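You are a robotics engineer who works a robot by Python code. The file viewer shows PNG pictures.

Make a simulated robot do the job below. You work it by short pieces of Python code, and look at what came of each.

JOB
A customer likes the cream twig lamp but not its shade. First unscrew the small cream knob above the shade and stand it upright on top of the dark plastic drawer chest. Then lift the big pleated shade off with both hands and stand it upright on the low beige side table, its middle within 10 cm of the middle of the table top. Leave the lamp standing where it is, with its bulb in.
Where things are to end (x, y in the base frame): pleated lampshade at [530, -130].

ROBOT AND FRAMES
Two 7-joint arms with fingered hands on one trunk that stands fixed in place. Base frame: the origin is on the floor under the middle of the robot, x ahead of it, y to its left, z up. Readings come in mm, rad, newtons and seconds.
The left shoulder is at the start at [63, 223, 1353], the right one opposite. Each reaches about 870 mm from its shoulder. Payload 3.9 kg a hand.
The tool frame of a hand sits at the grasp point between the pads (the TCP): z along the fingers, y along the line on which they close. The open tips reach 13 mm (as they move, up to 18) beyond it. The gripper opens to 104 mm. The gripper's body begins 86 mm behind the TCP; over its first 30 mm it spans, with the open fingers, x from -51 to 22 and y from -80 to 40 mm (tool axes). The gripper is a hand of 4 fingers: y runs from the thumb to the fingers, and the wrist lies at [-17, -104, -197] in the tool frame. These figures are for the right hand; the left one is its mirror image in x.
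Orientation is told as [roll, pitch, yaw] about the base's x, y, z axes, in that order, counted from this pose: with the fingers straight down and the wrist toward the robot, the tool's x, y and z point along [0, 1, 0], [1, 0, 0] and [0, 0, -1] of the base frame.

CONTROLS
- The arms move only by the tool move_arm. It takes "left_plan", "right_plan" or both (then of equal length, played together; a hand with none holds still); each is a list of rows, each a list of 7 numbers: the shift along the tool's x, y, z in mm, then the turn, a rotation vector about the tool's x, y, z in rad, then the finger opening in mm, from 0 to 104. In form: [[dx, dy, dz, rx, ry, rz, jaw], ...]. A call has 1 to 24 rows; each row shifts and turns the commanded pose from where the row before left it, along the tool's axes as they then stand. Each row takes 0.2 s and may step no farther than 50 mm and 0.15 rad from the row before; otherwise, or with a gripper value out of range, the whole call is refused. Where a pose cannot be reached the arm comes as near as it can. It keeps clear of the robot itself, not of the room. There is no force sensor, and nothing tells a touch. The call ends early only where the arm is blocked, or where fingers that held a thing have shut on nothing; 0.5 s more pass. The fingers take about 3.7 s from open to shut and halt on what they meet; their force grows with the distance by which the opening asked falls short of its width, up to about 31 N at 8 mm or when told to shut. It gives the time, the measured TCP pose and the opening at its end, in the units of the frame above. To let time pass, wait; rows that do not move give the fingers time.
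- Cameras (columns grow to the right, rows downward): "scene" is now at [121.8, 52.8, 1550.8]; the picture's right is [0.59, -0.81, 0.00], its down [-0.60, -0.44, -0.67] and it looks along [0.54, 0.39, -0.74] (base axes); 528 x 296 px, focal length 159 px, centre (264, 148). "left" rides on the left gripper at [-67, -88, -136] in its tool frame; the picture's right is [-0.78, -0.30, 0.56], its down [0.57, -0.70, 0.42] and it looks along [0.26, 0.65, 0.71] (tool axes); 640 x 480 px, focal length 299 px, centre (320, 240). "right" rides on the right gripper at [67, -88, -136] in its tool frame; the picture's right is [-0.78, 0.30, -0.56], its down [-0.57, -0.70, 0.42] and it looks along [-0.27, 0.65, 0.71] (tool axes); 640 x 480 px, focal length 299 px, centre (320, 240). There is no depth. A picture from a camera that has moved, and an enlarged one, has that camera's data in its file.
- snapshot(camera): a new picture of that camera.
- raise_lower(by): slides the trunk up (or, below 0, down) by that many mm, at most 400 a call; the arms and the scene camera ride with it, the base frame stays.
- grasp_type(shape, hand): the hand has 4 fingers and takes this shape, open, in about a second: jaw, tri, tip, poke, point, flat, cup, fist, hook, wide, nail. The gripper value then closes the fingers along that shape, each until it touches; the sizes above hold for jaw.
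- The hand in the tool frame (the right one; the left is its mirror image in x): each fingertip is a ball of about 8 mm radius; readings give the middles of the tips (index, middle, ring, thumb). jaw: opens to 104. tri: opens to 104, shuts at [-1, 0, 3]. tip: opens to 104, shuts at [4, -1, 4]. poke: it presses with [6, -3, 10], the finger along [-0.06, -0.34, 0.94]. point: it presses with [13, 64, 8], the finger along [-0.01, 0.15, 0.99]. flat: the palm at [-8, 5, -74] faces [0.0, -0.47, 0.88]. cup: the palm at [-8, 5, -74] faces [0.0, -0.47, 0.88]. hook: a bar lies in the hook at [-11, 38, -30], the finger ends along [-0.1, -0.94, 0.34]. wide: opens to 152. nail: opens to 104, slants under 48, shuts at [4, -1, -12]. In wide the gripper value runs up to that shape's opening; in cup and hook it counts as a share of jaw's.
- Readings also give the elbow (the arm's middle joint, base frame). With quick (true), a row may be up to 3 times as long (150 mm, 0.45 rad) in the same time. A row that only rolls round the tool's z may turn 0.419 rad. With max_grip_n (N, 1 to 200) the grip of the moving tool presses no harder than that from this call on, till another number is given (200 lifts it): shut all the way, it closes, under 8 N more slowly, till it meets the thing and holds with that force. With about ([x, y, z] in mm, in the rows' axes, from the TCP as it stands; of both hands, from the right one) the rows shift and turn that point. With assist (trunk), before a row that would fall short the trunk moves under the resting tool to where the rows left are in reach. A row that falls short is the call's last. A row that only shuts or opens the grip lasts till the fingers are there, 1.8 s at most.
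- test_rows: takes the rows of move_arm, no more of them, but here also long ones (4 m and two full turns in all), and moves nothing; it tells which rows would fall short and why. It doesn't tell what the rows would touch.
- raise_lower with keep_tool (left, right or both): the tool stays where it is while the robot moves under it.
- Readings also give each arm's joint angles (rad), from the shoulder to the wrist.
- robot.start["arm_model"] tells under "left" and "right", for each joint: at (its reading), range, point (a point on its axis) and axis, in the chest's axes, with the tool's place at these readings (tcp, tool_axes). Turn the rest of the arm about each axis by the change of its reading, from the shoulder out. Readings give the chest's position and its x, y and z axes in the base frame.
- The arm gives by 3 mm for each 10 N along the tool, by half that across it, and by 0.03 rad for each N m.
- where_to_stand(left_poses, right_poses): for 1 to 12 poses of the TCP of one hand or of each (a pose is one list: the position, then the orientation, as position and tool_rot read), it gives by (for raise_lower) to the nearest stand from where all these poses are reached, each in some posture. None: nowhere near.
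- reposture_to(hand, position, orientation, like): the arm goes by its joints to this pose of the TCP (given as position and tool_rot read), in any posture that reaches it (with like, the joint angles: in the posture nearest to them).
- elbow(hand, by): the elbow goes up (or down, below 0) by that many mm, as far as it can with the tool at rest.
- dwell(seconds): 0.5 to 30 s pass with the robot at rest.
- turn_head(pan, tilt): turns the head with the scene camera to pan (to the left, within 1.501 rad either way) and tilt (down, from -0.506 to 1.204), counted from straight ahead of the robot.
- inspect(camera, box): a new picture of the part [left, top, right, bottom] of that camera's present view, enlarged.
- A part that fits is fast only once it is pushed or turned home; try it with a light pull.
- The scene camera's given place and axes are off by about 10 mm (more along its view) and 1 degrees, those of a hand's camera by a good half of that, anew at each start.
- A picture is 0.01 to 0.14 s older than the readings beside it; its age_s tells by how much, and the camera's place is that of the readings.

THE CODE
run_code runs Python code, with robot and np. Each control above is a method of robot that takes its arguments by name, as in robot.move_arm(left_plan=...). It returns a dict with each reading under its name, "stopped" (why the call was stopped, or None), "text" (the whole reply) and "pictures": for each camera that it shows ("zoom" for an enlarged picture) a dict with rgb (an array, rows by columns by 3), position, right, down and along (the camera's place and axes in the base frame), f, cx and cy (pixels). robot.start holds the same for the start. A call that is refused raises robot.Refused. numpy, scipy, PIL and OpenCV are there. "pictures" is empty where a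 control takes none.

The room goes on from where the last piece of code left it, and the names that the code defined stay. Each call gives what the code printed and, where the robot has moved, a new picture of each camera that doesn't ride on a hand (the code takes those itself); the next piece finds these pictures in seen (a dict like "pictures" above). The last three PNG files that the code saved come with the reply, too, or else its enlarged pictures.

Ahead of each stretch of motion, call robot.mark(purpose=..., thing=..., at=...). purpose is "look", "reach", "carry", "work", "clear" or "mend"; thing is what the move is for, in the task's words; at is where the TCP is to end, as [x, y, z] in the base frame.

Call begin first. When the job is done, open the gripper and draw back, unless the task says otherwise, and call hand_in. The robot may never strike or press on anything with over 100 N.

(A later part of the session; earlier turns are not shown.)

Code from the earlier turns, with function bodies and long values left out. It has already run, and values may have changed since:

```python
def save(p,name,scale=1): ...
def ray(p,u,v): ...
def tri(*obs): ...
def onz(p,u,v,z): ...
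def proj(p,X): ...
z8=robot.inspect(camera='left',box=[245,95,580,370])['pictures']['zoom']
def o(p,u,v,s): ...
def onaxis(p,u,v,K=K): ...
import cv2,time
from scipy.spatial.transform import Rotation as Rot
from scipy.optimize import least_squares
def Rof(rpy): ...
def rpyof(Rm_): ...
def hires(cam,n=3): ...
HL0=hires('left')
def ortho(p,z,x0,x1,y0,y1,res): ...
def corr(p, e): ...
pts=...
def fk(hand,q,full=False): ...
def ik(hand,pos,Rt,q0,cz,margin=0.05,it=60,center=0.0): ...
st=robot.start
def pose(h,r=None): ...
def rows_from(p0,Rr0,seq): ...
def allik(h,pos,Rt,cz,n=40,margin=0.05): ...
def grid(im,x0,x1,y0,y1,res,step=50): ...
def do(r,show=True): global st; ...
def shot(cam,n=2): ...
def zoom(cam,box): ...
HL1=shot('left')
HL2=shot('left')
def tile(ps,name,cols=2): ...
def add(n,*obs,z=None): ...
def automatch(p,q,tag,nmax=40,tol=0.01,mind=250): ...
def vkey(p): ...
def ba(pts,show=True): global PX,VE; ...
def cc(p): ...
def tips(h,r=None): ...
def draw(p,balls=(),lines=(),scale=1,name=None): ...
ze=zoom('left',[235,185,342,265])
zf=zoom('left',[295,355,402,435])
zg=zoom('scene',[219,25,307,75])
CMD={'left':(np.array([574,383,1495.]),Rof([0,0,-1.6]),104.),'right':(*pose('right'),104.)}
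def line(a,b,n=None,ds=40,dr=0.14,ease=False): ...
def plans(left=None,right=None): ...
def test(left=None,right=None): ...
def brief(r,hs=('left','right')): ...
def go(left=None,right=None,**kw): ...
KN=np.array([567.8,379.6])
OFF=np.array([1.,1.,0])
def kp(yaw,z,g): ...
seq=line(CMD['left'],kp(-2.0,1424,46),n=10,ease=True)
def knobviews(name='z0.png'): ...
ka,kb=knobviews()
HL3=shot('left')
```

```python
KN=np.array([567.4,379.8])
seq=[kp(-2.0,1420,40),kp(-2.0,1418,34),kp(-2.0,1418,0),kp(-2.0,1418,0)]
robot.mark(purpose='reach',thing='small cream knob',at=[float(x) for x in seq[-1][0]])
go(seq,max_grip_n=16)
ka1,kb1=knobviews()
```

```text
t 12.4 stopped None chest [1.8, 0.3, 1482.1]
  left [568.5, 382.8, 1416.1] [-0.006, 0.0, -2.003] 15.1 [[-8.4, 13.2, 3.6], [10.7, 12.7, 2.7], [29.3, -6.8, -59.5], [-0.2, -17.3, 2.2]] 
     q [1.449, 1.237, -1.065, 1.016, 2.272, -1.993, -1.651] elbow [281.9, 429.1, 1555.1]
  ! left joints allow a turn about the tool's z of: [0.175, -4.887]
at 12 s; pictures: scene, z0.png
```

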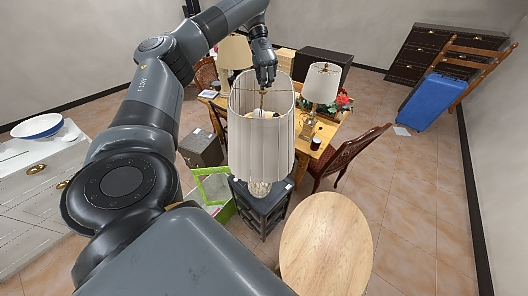

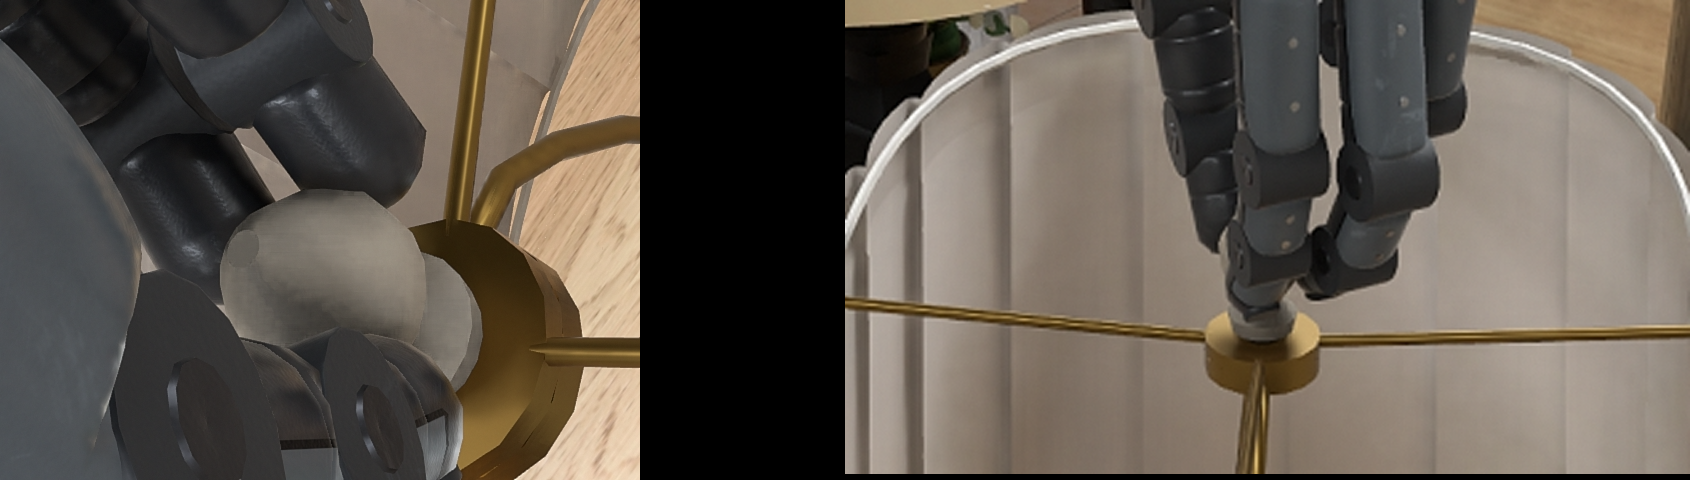

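```python
print(onz(cc(ka1),243,247,1422.5), fk('left',st['left_joint angles'])[0]+st['chest position'])
ref_base=zoom('scene',[225,165,301,208]);ref_top=zoom('scene',[215,65,311,119])
KN=np.array([567.8,380.5]);OFF=np.array([0.9,0.3,0])
seq=[kp(y,1418+0.3*(y+2),0) for y in -2.0+np.cumsum([.06,.11]+[.148]*7)]
robot.mark(purpose='work',thing='small cream knob',at=[float(x) for x in seq[-1][0]])
go(seq)
def check():
    a=zoom('left',[265,255,372,335]);b=zoom('scene',[235,68,291,100]);c=zoom('scene',[225,165,301,208]);d=zoom('scene',[215,65,311,119])
    mix=lambda p,q:np.dstack([np.array(p['rgb'],np.uint8)[...,1],np.array(q['rgb'],np.uint8)[...,1],np.array(q['rgb'],np.uint8)[...,1]])
    tile([a,b,mix(ref_base,c),mix(ref_top,d)],'z0.png');return a,b,c,d
c1=check()
```

```text
[ 566.712  381.453 1422.5  ] [ 569.1    381.828 1418.062]
t 14.7 stopped None chest [1.9, 0.5, 1482.1]
  left [567.5, 380.6, 1415.9] [0.003, -0.001, -0.792] 14.2 [[-8.4, 13.2, 3.6], [10.7, 12.7, 2.7], [29.4, -3.6, -65.0], [-0.2, -17.3, 2.2]] 
     q [1.328, 1.738, -1.108, 1.712, 2.168, -1.129, -0.52] elbow [155.7, 491.6, 1578.3]
  ! left joints allow a turn about the tool's z of: [1.222, -3.665]
at 15 s; pictures: scene, z0.png
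```

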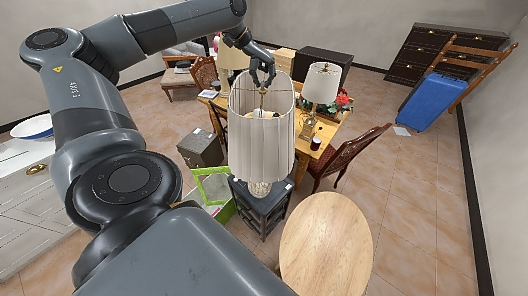

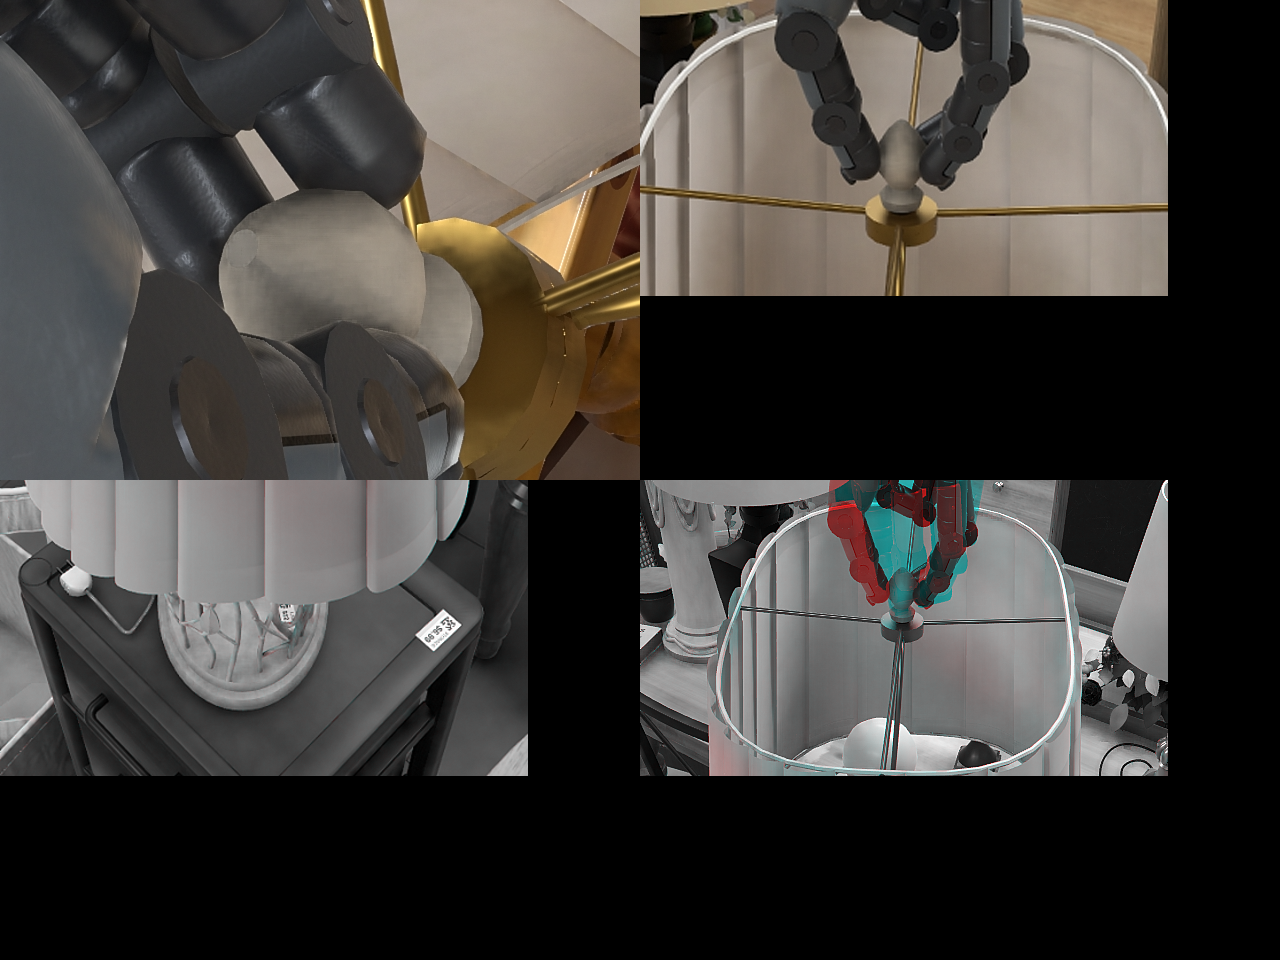

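```python
y0=rpyof(CMD['left'][1])[2]
seq=[kp(y,1418+0.4*(y+2),0) for y in y0+np.cumsum([.12]+[.148]*22+[.12])]
robot.mark(purpose='work',thing='small cream knob',at=[float(x) for x in seq[-1][0]])
go(seq);c2=check();zk=zoom('scene',[247,76,279,94]);save(zk,'z1.png',2)
```

```text
t 19.9 stopped None chest [1.4, 1.4, 1482.5]
  left [569.8, 383.2, 1418.4] [0.002, -0.001, 2.702] 13.6 [[-8.4, 13.2, 3.6], [11.6, 13.3, 4.2], [29.4, -3.6, -65.0], [-0.2, -17.3, 2.2]] 
     q [2.08, 0.979, -2.213, 1.166, 2.239, -2.011, 2.979] elbow [304.9, 338.8, 1655.6]
  ! left joints allow a turn about the tool's z of: [5.061, -0.175]
at 20 s; pictures: scene, z0.png, z1.png
```

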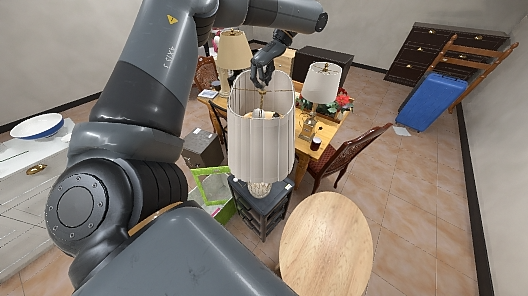

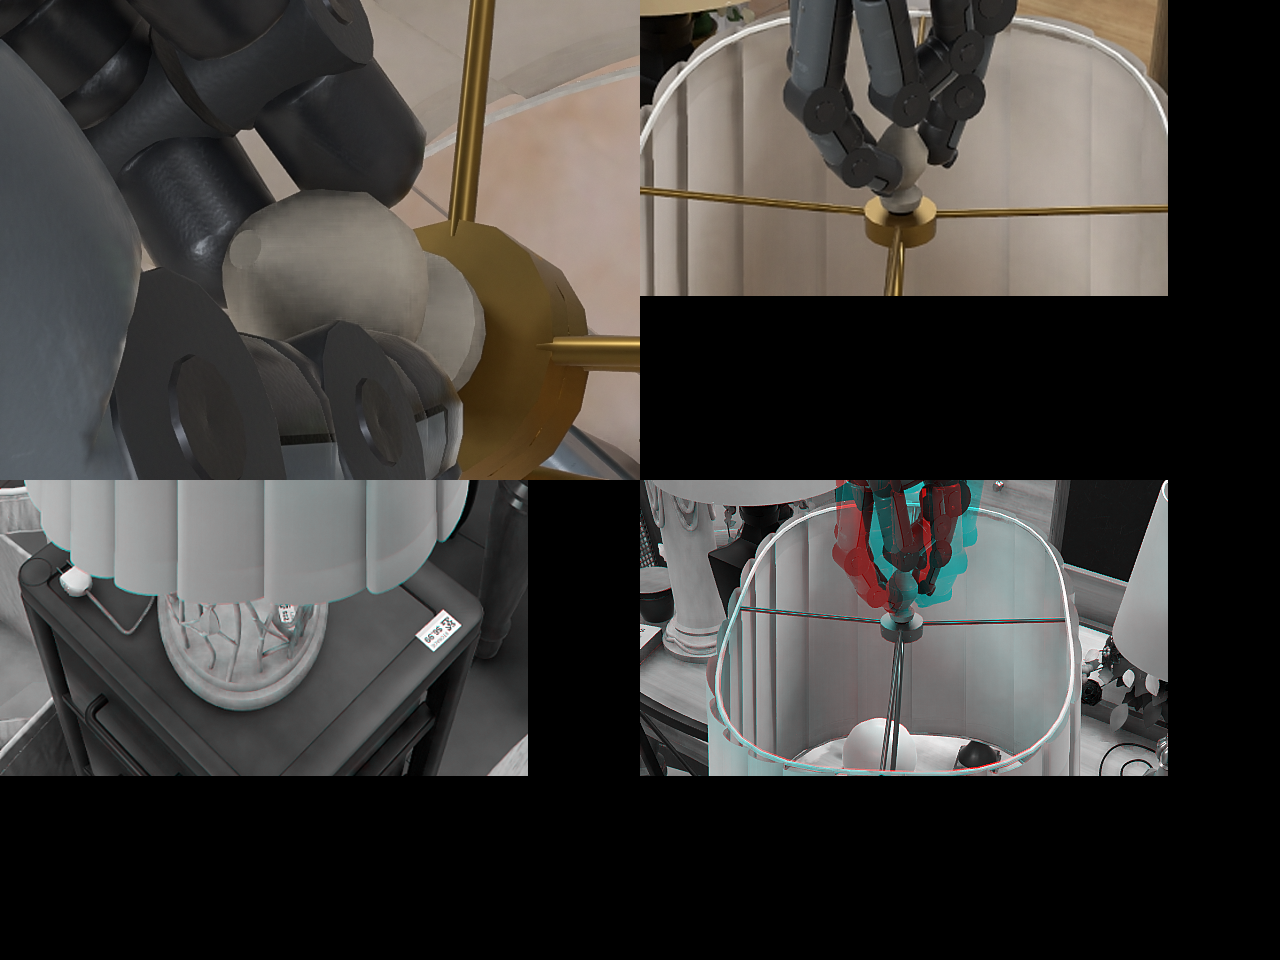

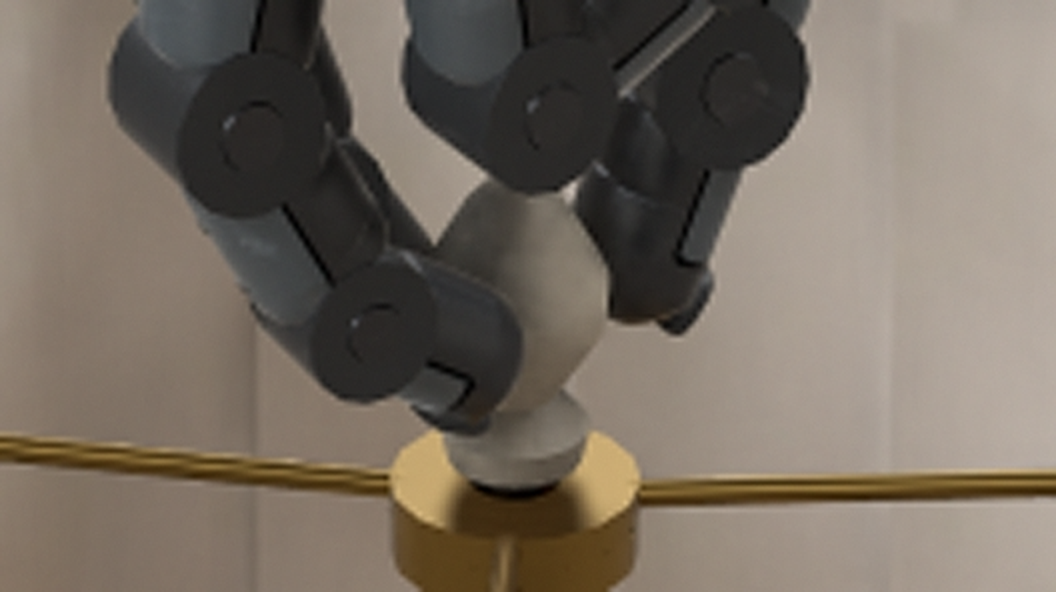

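```python
y0=rpyof(CMD['left'][1])[2];z0=CMD['left'][0][2]
seq=[kp(y0,z0+3,0)]
robot.mark(purpose='work',thing='small cream knob',at=[float(x) for x in seq[-1][0]])
go(seq);c3=check();zk2=zoom('scene',[247,76,279,94]);save(zk2,'z1.png',2)
```

```text
t 20.5 stopped None chest [1.1, 0.8, 1481.1]
  left [570.4, 382.7, 1418.2] [0.002, -0.003, 2.7] 13.5 [[-8.4, 13.2, 3.6], [11.6, 13.3, 4.2], [29.4, -3.6, -65.0], [-0.4, -16.4, 2.7]] 
     q [2.098, 0.962, -2.248, 1.157, 2.262, -2.004, 2.964] elbow [308.7, 333.4, 1657.1]
  ! left joints allow a turn about the tool's z of: [4.887, -0.175]
at 21 s; pictures: scene, z0.png, z1.png
```

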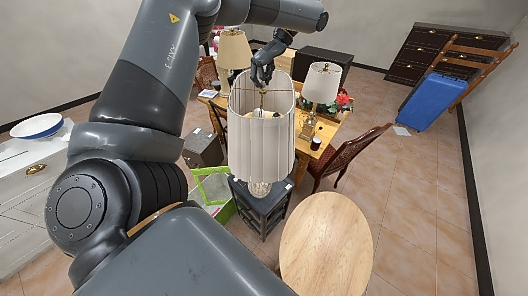

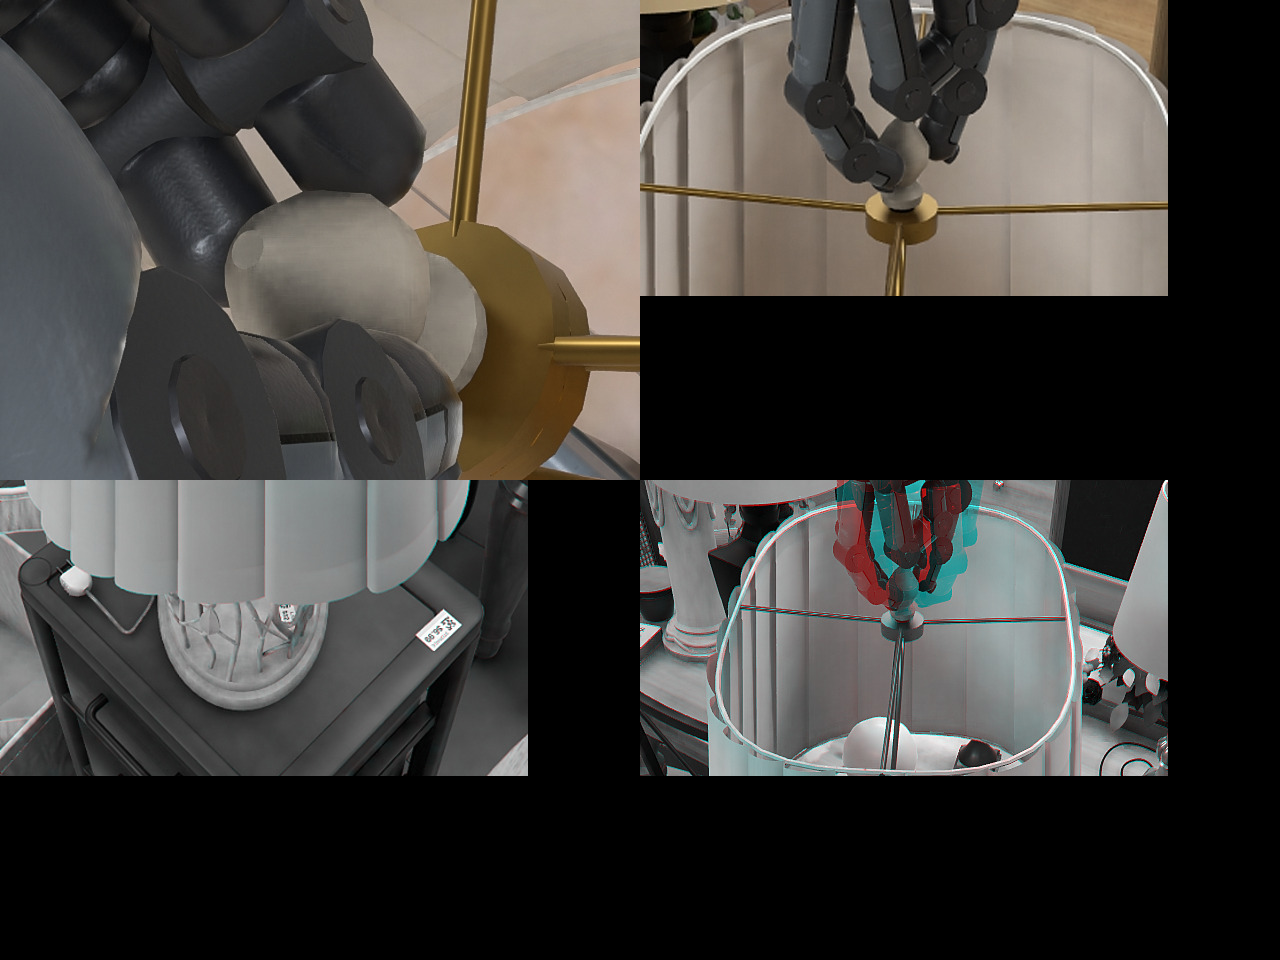

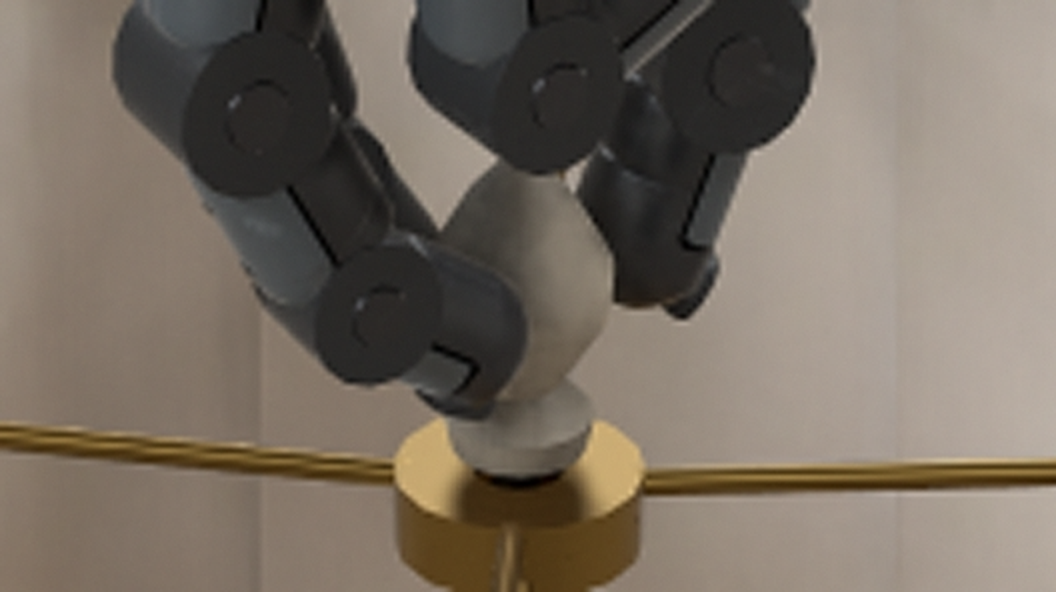

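```python
def regrip(z,y1=-2.0):
    y0=rpyof(CMD['left'][1])[2]
    a=kp(y0,z,42);seq=[kp(y0,z,14),a]
    n=int(np.ceil(abs(y1-y0)/0.32))+1
    w=np.ones(n);w[0]=w[-1]=.5
    for y in y0+(y1-y0)*np.cumsum(w)/w.sum():seq.append((a[0],Rof([0,0,y]),42))
    seq+=[kp(y1,z,36),kp(y1,z,0),kp(y1,z,0)]
    robot.mark(purpose='reach',thing='small cream knob',at=[float(x) for x in seq[-1][0]])
    return go(seq)
regrip(1418.8);c4=check()
```

```text
t 27.5 stopped None chest [0.1, 0.2, 1482.2]
  left [566.3, 381.6, 1418.0] [0.0, -0.001, -1.997] 13.9 [[-7.7, 11.7, 4.5], [10.5, 12.0, 4.2], [30.4, -6.7, -62.7], [0.5, -17.9, 2.5]] 
     q [1.791, 1.248, -1.698, 0.977, 2.58, -1.871, -1.808] elbow [278.5, 409.9, 1606.1]
  ! left joints allow a turn about the tool's z of: [0.175, -4.887]
at 27 s; pictures: scene, z0.png
```

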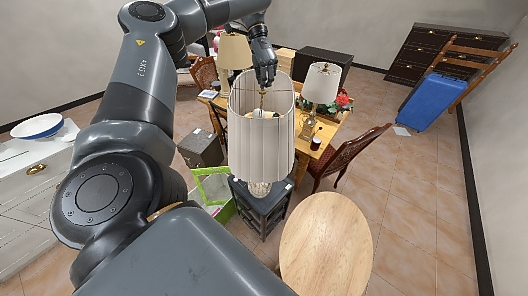

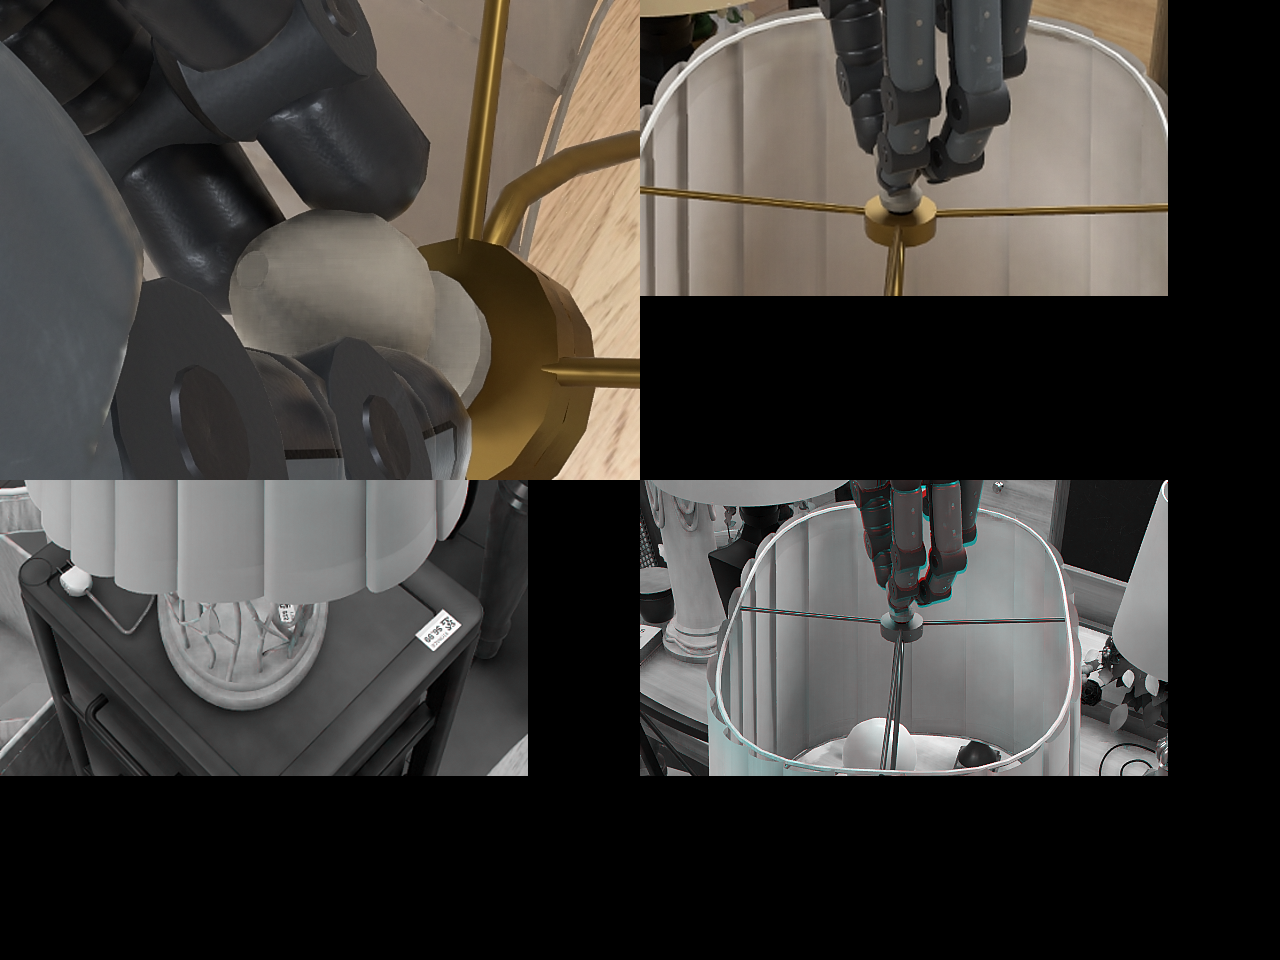

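```python
KN=np.array([568.9,381.6])
def stroke(y1=2.7,pull=3.5,off=(1.5,-1.1,0)):
    p,Rr,g=CMD['left'];y0=rpyof(Rr)[2];off=np.array(off,float)
    n=min(23,int(np.ceil((y1-y0)/0.215))+1);w=np.ones(n);w[0]=w[-1]=.5
    rows=[[0,0,0,0,0,float(-d),0] for d in (y1-y0)*w/w.sum()]+[[0,0,-pull,0,0,0,0]]
    R1=Rof([0,0,y1]);p1=p+Rr@off-R1@off+[0,0,pull]
    robot.mark(purpose='work',thing='small cream knob',at=[float(x) for x in p1])
    r=do(robot.move_arm(left_plan=rows,about=[float(x) for x in off]),False);CMD['left']=(p1,R1,0);brief(r,['left']);print('cmd',p1)
stroke();c5=check();zk3=zoom('scene',[247,76,279,94]);save(zk3,'z1.png',2)
```

```text
t 32.8 stopped None chest [0.2, 0.4, 1482.1]
  left [567.4, 383.3, 1420.9] [-0.002, -0.003, 2.701] 13.4 [[-8.1, 11.2, 3.7], [10.5, 12.0, 4.2], [29.9, -4.1, -63.7], [-0.5, -18.3, 2.7]] 
     q [2.094, 0.967, -2.243, 1.155, 2.251, -2.009, 2.96] elbow [305.0, 334.9, 1659.0]
  ! left joints allow a turn about the tool's z of: [4.887, -0.175]
cmd [ 568.575  383.35  1422.3  ]
at 33 s; pictures: scene, z0.png, z1.png
```

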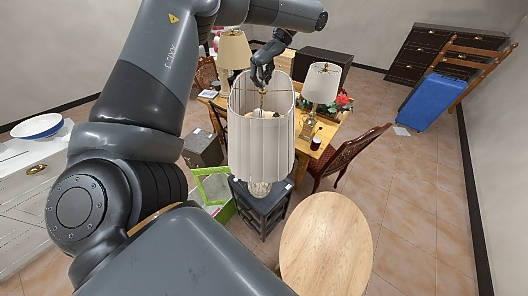

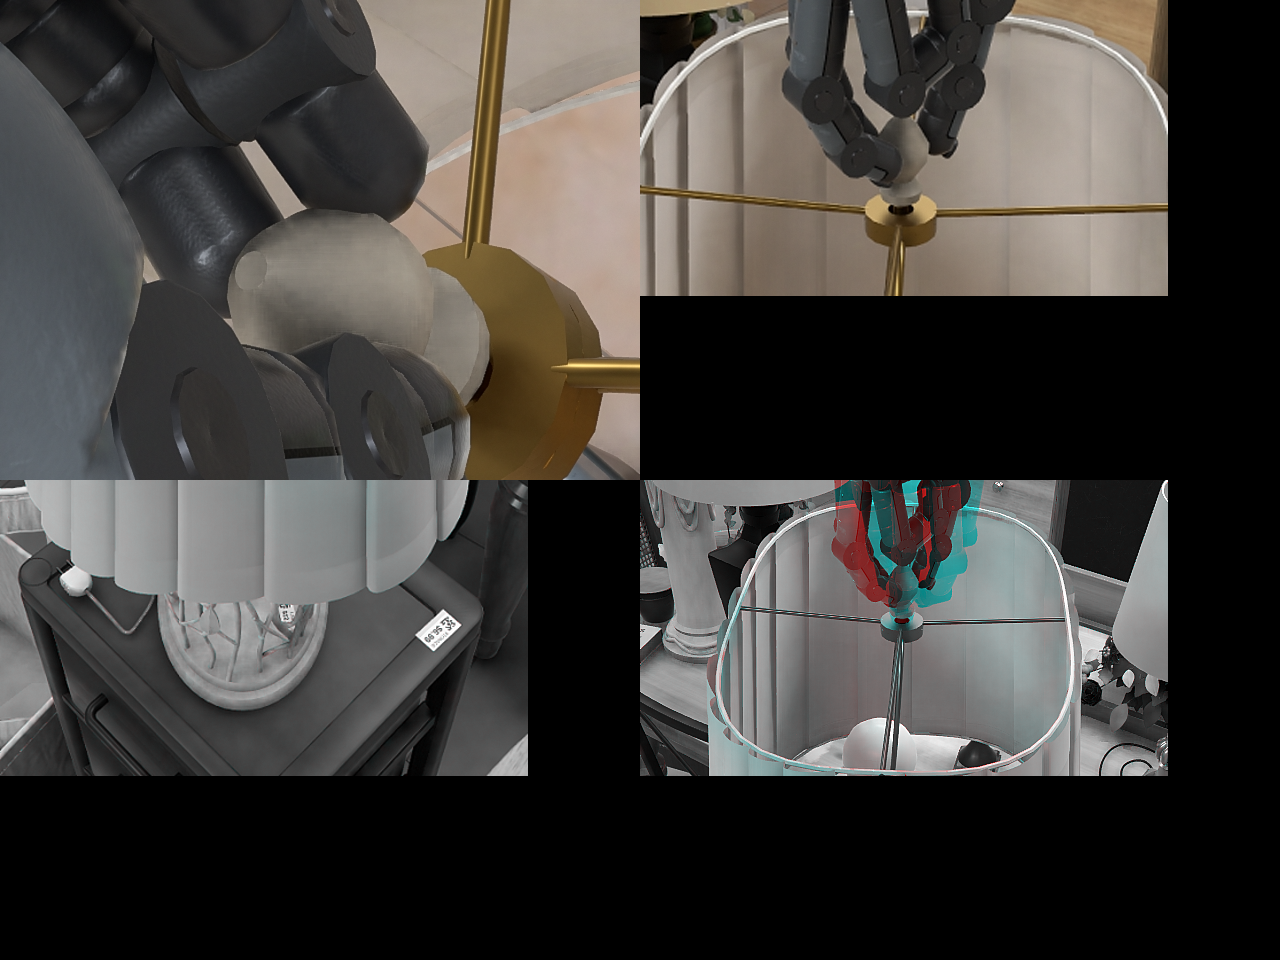

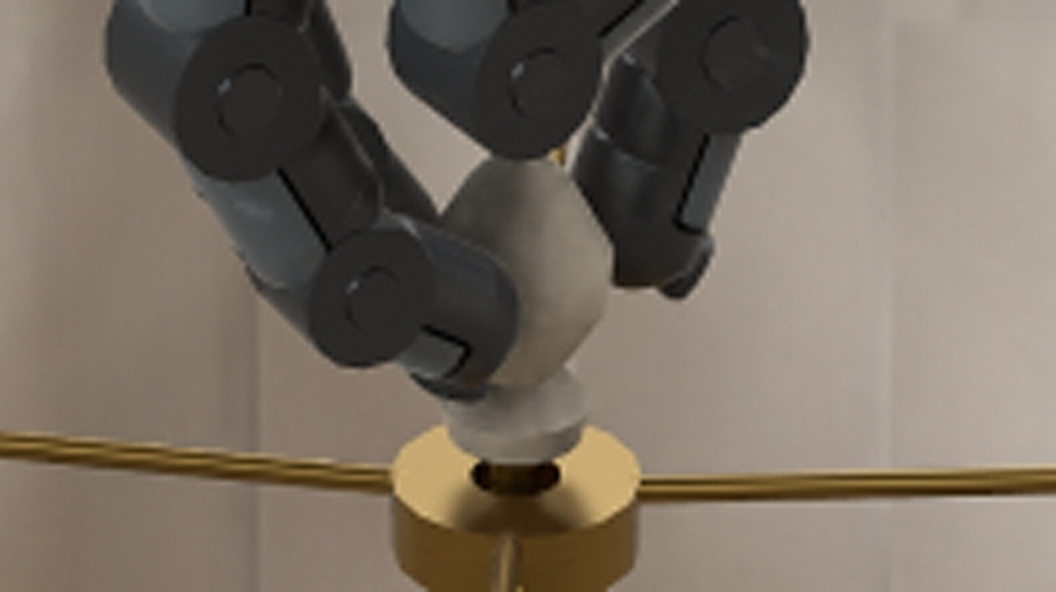

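```python
p,Rr,g=CMD['left']
seq=[(p+[0,0,d],Rr,0) for d in (3,8,16,26)]
robot.mark(purpose='carry',thing='small cream knob',at=[float(x) for x in seq[-1][0]])
go(seq);c6=check();zk4=zoom('scene',[241,70,285,95]);save(zk4,'z1.png',2)
HL4=shot('left');save(HL4,'z2.png')
```

```text
t 34.0 stopped None chest [0.3, -0.3, 1480.8]
  left [568.1, 384.0, 1448.4] [-0.002, -0.001, 2.699] 13.4 [[-8.1, 11.2, 3.7], [10.5, 12.0, 4.2], [29.9, -4.1, -63.7], [-0.5, -18.3, 2.7]] 
     q [2.183, 0.894, -2.398, 1.091, 2.353, -2.009, 2.875] elbow [304.9, 312.2, 1674.4]
  ! left joints allow a turn about the tool's z of: [4.887, 0.0]
at 34 s; pictures: scene, z0.png, z1.png, z2.png
```

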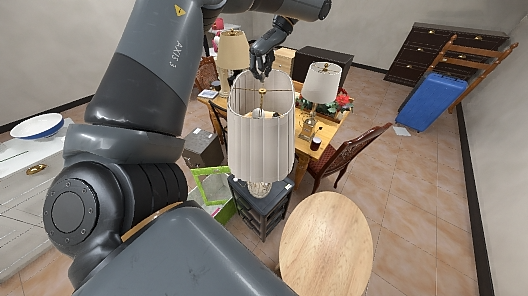

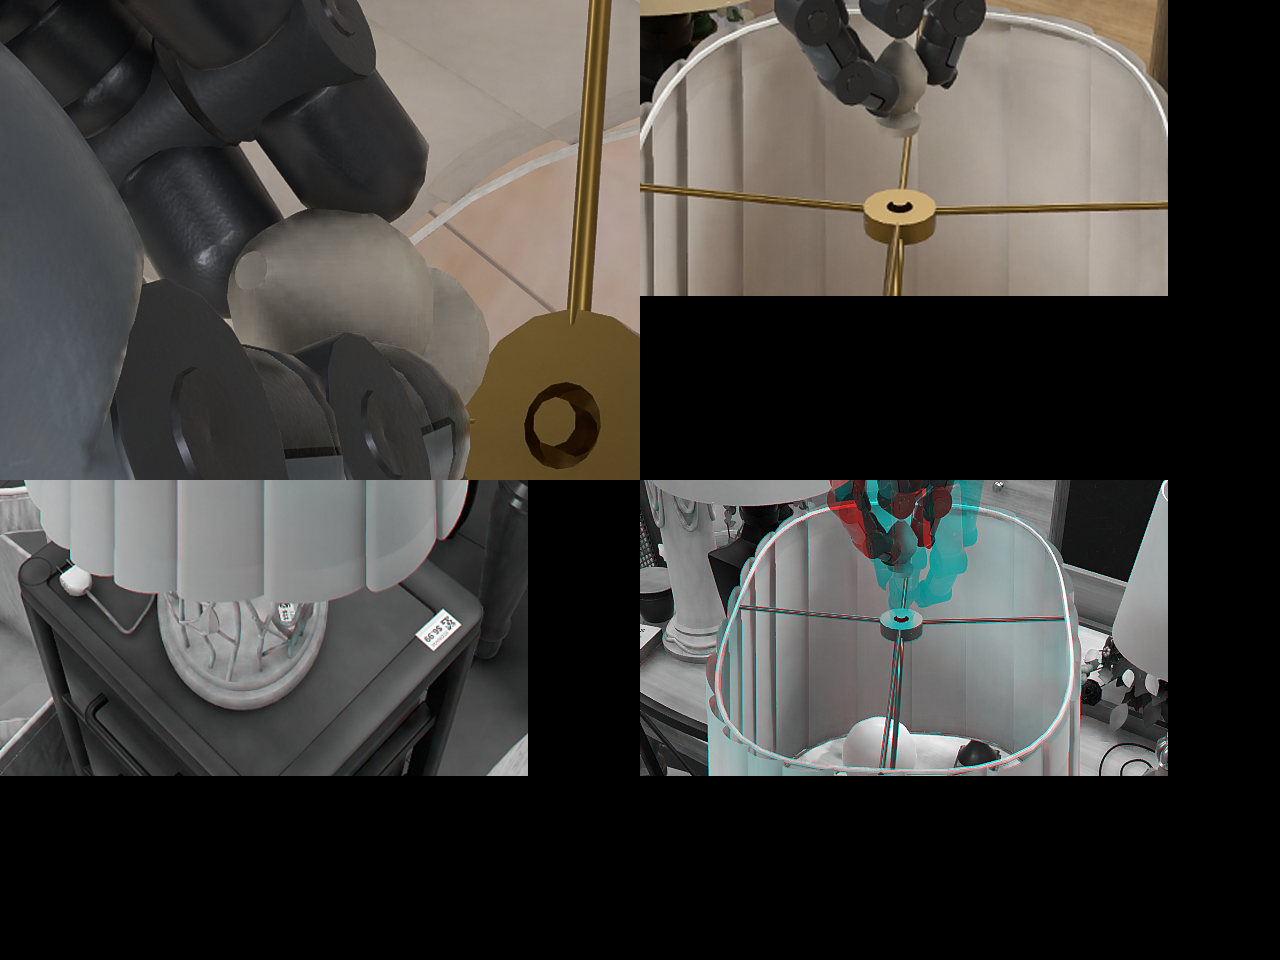

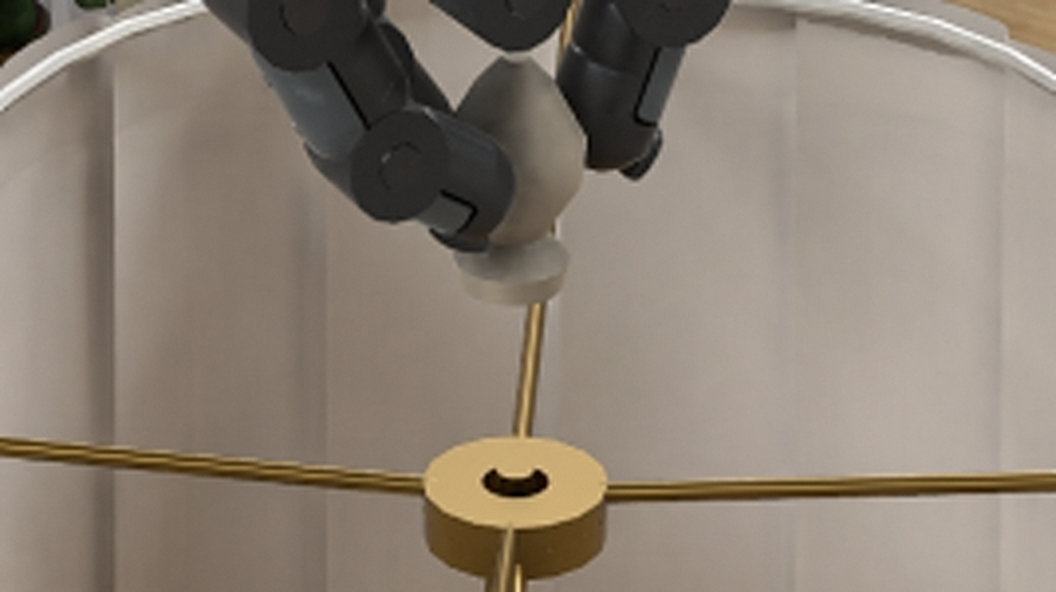

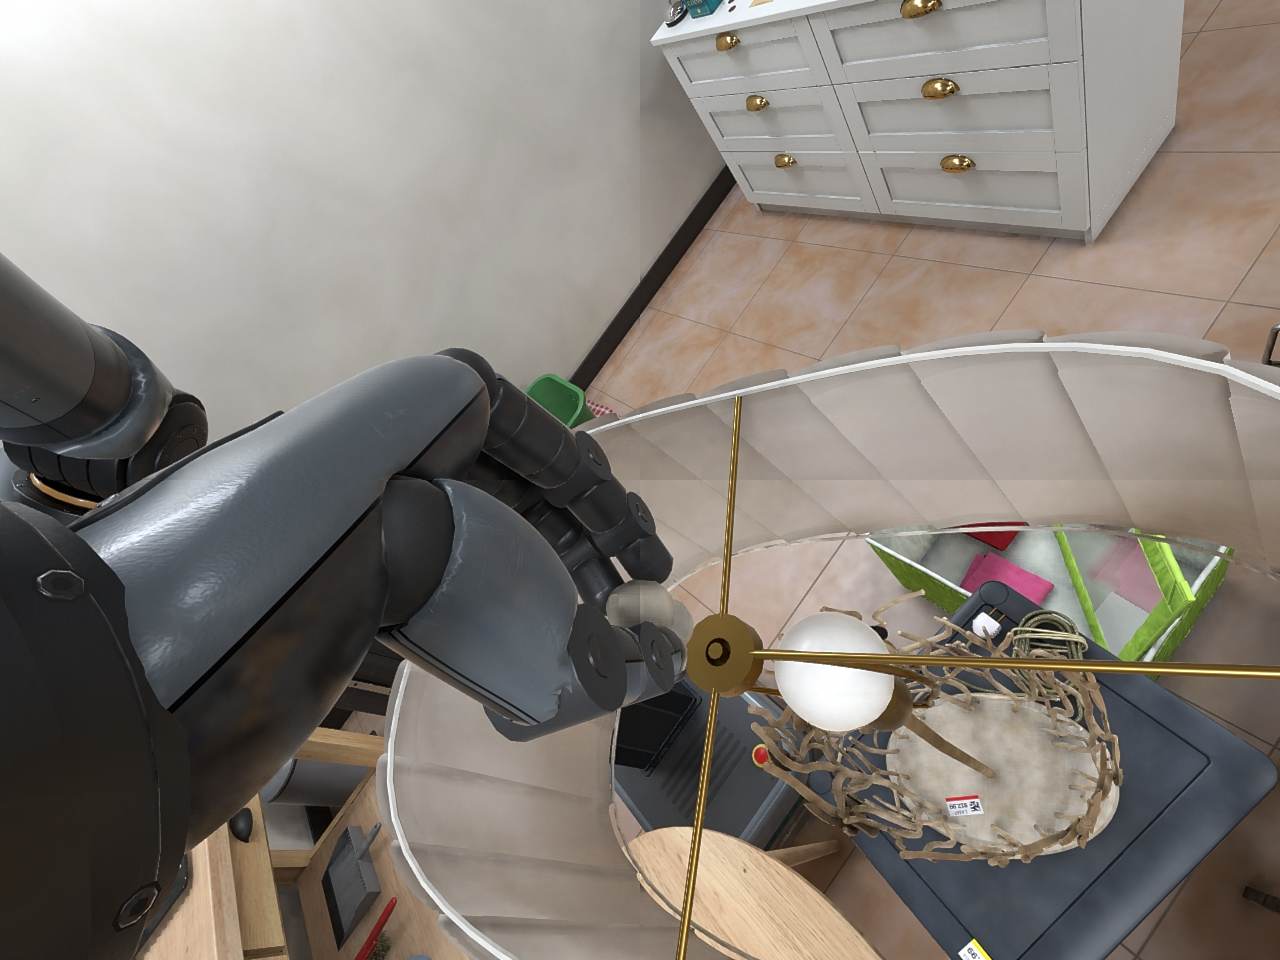

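```python
zh=zoom('left',[440,275,547,355]);zi=zoom('left',[365,335,472,415])
add('hub',(c6[0],562.5,425));add('sl',(c6[0],573,323));add('spL',(HL4,738,397));add('c2',(HL4,992,593))
E=ba(pts,False);print(E,{k:PX[k].round(1) for k in('tip','hub','c1','c2','t1','knot','spL','spR','spN','spF')})
C0=PX['hub'][:2].copy();d=PX['spF']-PX['spN'];ang=np.arctan2(d[1],d[0]);print(np.degrees(ang))
Rm=np.array([[np.cos(ang),np.sin(ang)],[-np.sin(ang),np.cos(ang)]])
def fitse(obs,z0,a0,b0):
    def f(x):
        P=np.array([onz(cc(p),u,v,x[0])[:2] for p,u,v in obs]);U=np.abs((P-C0)@Rm.T)
        rr=((U[:,0]/x[1])**x[3]+(U[:,1]/x[2])**x[3])**(1/x[3]);return (1-1/rr)*np.linalg.norm(U,axis=1)
    s=least_squares(f,[z0,a0,b0,2.6]);print(s.x,s.fun.round(1));return s.x
TOP=fitse([o(z8,u,v,2) for u,v in [(523,52),(700,56),(800,72),(880,122),(910,190),(893,280),(858,360),(800,465),(700,558),(600,598),(500,607),(380,582),(258,532),(140,244),(200,160),(300,88),(400,62)]]+[(HL4,738,393),(HL4,1050,346),(HL4,1230,372),(HL4,391,760),(HL4,450,912),(HL2,940,308),(HL2,1130,368),(HL2,1180,520),(HL2,1098,832),(HL2,603,567),(HL2,750,356)],1392,180,112)
BOT=fitse([(HL4,800,539),(HL4,1020,525),(HL4,1230,549),(HL4,613,760),(HL4,635,868),(HL4,720,945),(HL2,940,449),(HL2,1040,459),(HL2,1140,485),(HL2,830,517),(HL2,780,592),(HL3,960,413),(HL3,820,435),(HL3,735,510),(HL1,830,424),(HL1,686,520),(HL0,1200,553),(HL0,1000,640)],1125,230,150)
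def se(x,n=73,extra=0):
    t=np.linspace(0,2*np.pi,n);U=np.c_[(x[1]+extra)*np.sign(np.cos(t))*np.abs(np.cos(t))**(2/x[3]),(x[2]+extra)*np.sign(np.sin(t))*np.abs(np.sin(t))**(2/x[3])]
    return np.c_[U@Rm+C0,np.full(n,x[0])]
tw=[se([z,105,65,2]) for z in (720,850,1000,1100)]
draw(HL4,lines=[se(TOP),se(BOT)]+tw,name='z0.png');draw(HL2,lines=[se(TOP),se(BOT)]+tw,name='z1.png');tile([zh,zi],'z2.png')
print('dresser corner',onz(cc(HL4),1090,245,0))
```

```text
{'scene': array([  0.008,   0.001,  -0.01 ,   6.439,   8.956, -13.829]), 'left': array([  0.004,  -0.013,  -0.007,   3.833,  -0.549, -12.593]), 'right': array([-0.009, -0.   ,  0.001, -2.36 ,  0.737, -7.9  ])} {'tip': array([ 567.9,  381.2, 1421.5]), 'hub': array([ 568.1,  381. , 1384.7]), 'c1': array([409.2, 247.1, 696.4]), 'c2': array([455.3, 587.9, 700.9]), 't1': array([631. , 235.3, 697.6]), 'knot': array([368.2,  55.8, 617.2]), 'spL': array([ 505.7,  474.5, 1390.3]), 'spR': array([ 630.8,  286.9, 1389.8]), 'spN': array([ 418.3,  281.8, 1391.1]), 'spF': array([ 718.2,  480.5, 1391.1])}
33.5184355602995
[1392.032  181.871  114.221    2.966] [ 0.9 -0.8  0.7 -0.1  0.1 -0.1  0.2  0.5 -0.3 -0.2  0.6 -0.2 -0.7  0.9  0.1  0.6  0.5 -0.9  0.4  0.1 -1.8 -0.  -0.2 -0.4  0.4  0.2 -0.7  0.1]
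[1125.355  242.534  152.286    2.991] [ 2.1  1.7  4.5 -3.6  0.1  0.3 -1.1 -1.9 -0.1 -2.1  0.4 -1.4 -1.4 -2.3 -3.1  5.9 -0.7  2.8]
dresser corner [ -12.961 1726.512    0.   ]
at 34 s; pictures: z0.png, z1.png, z2.png
```

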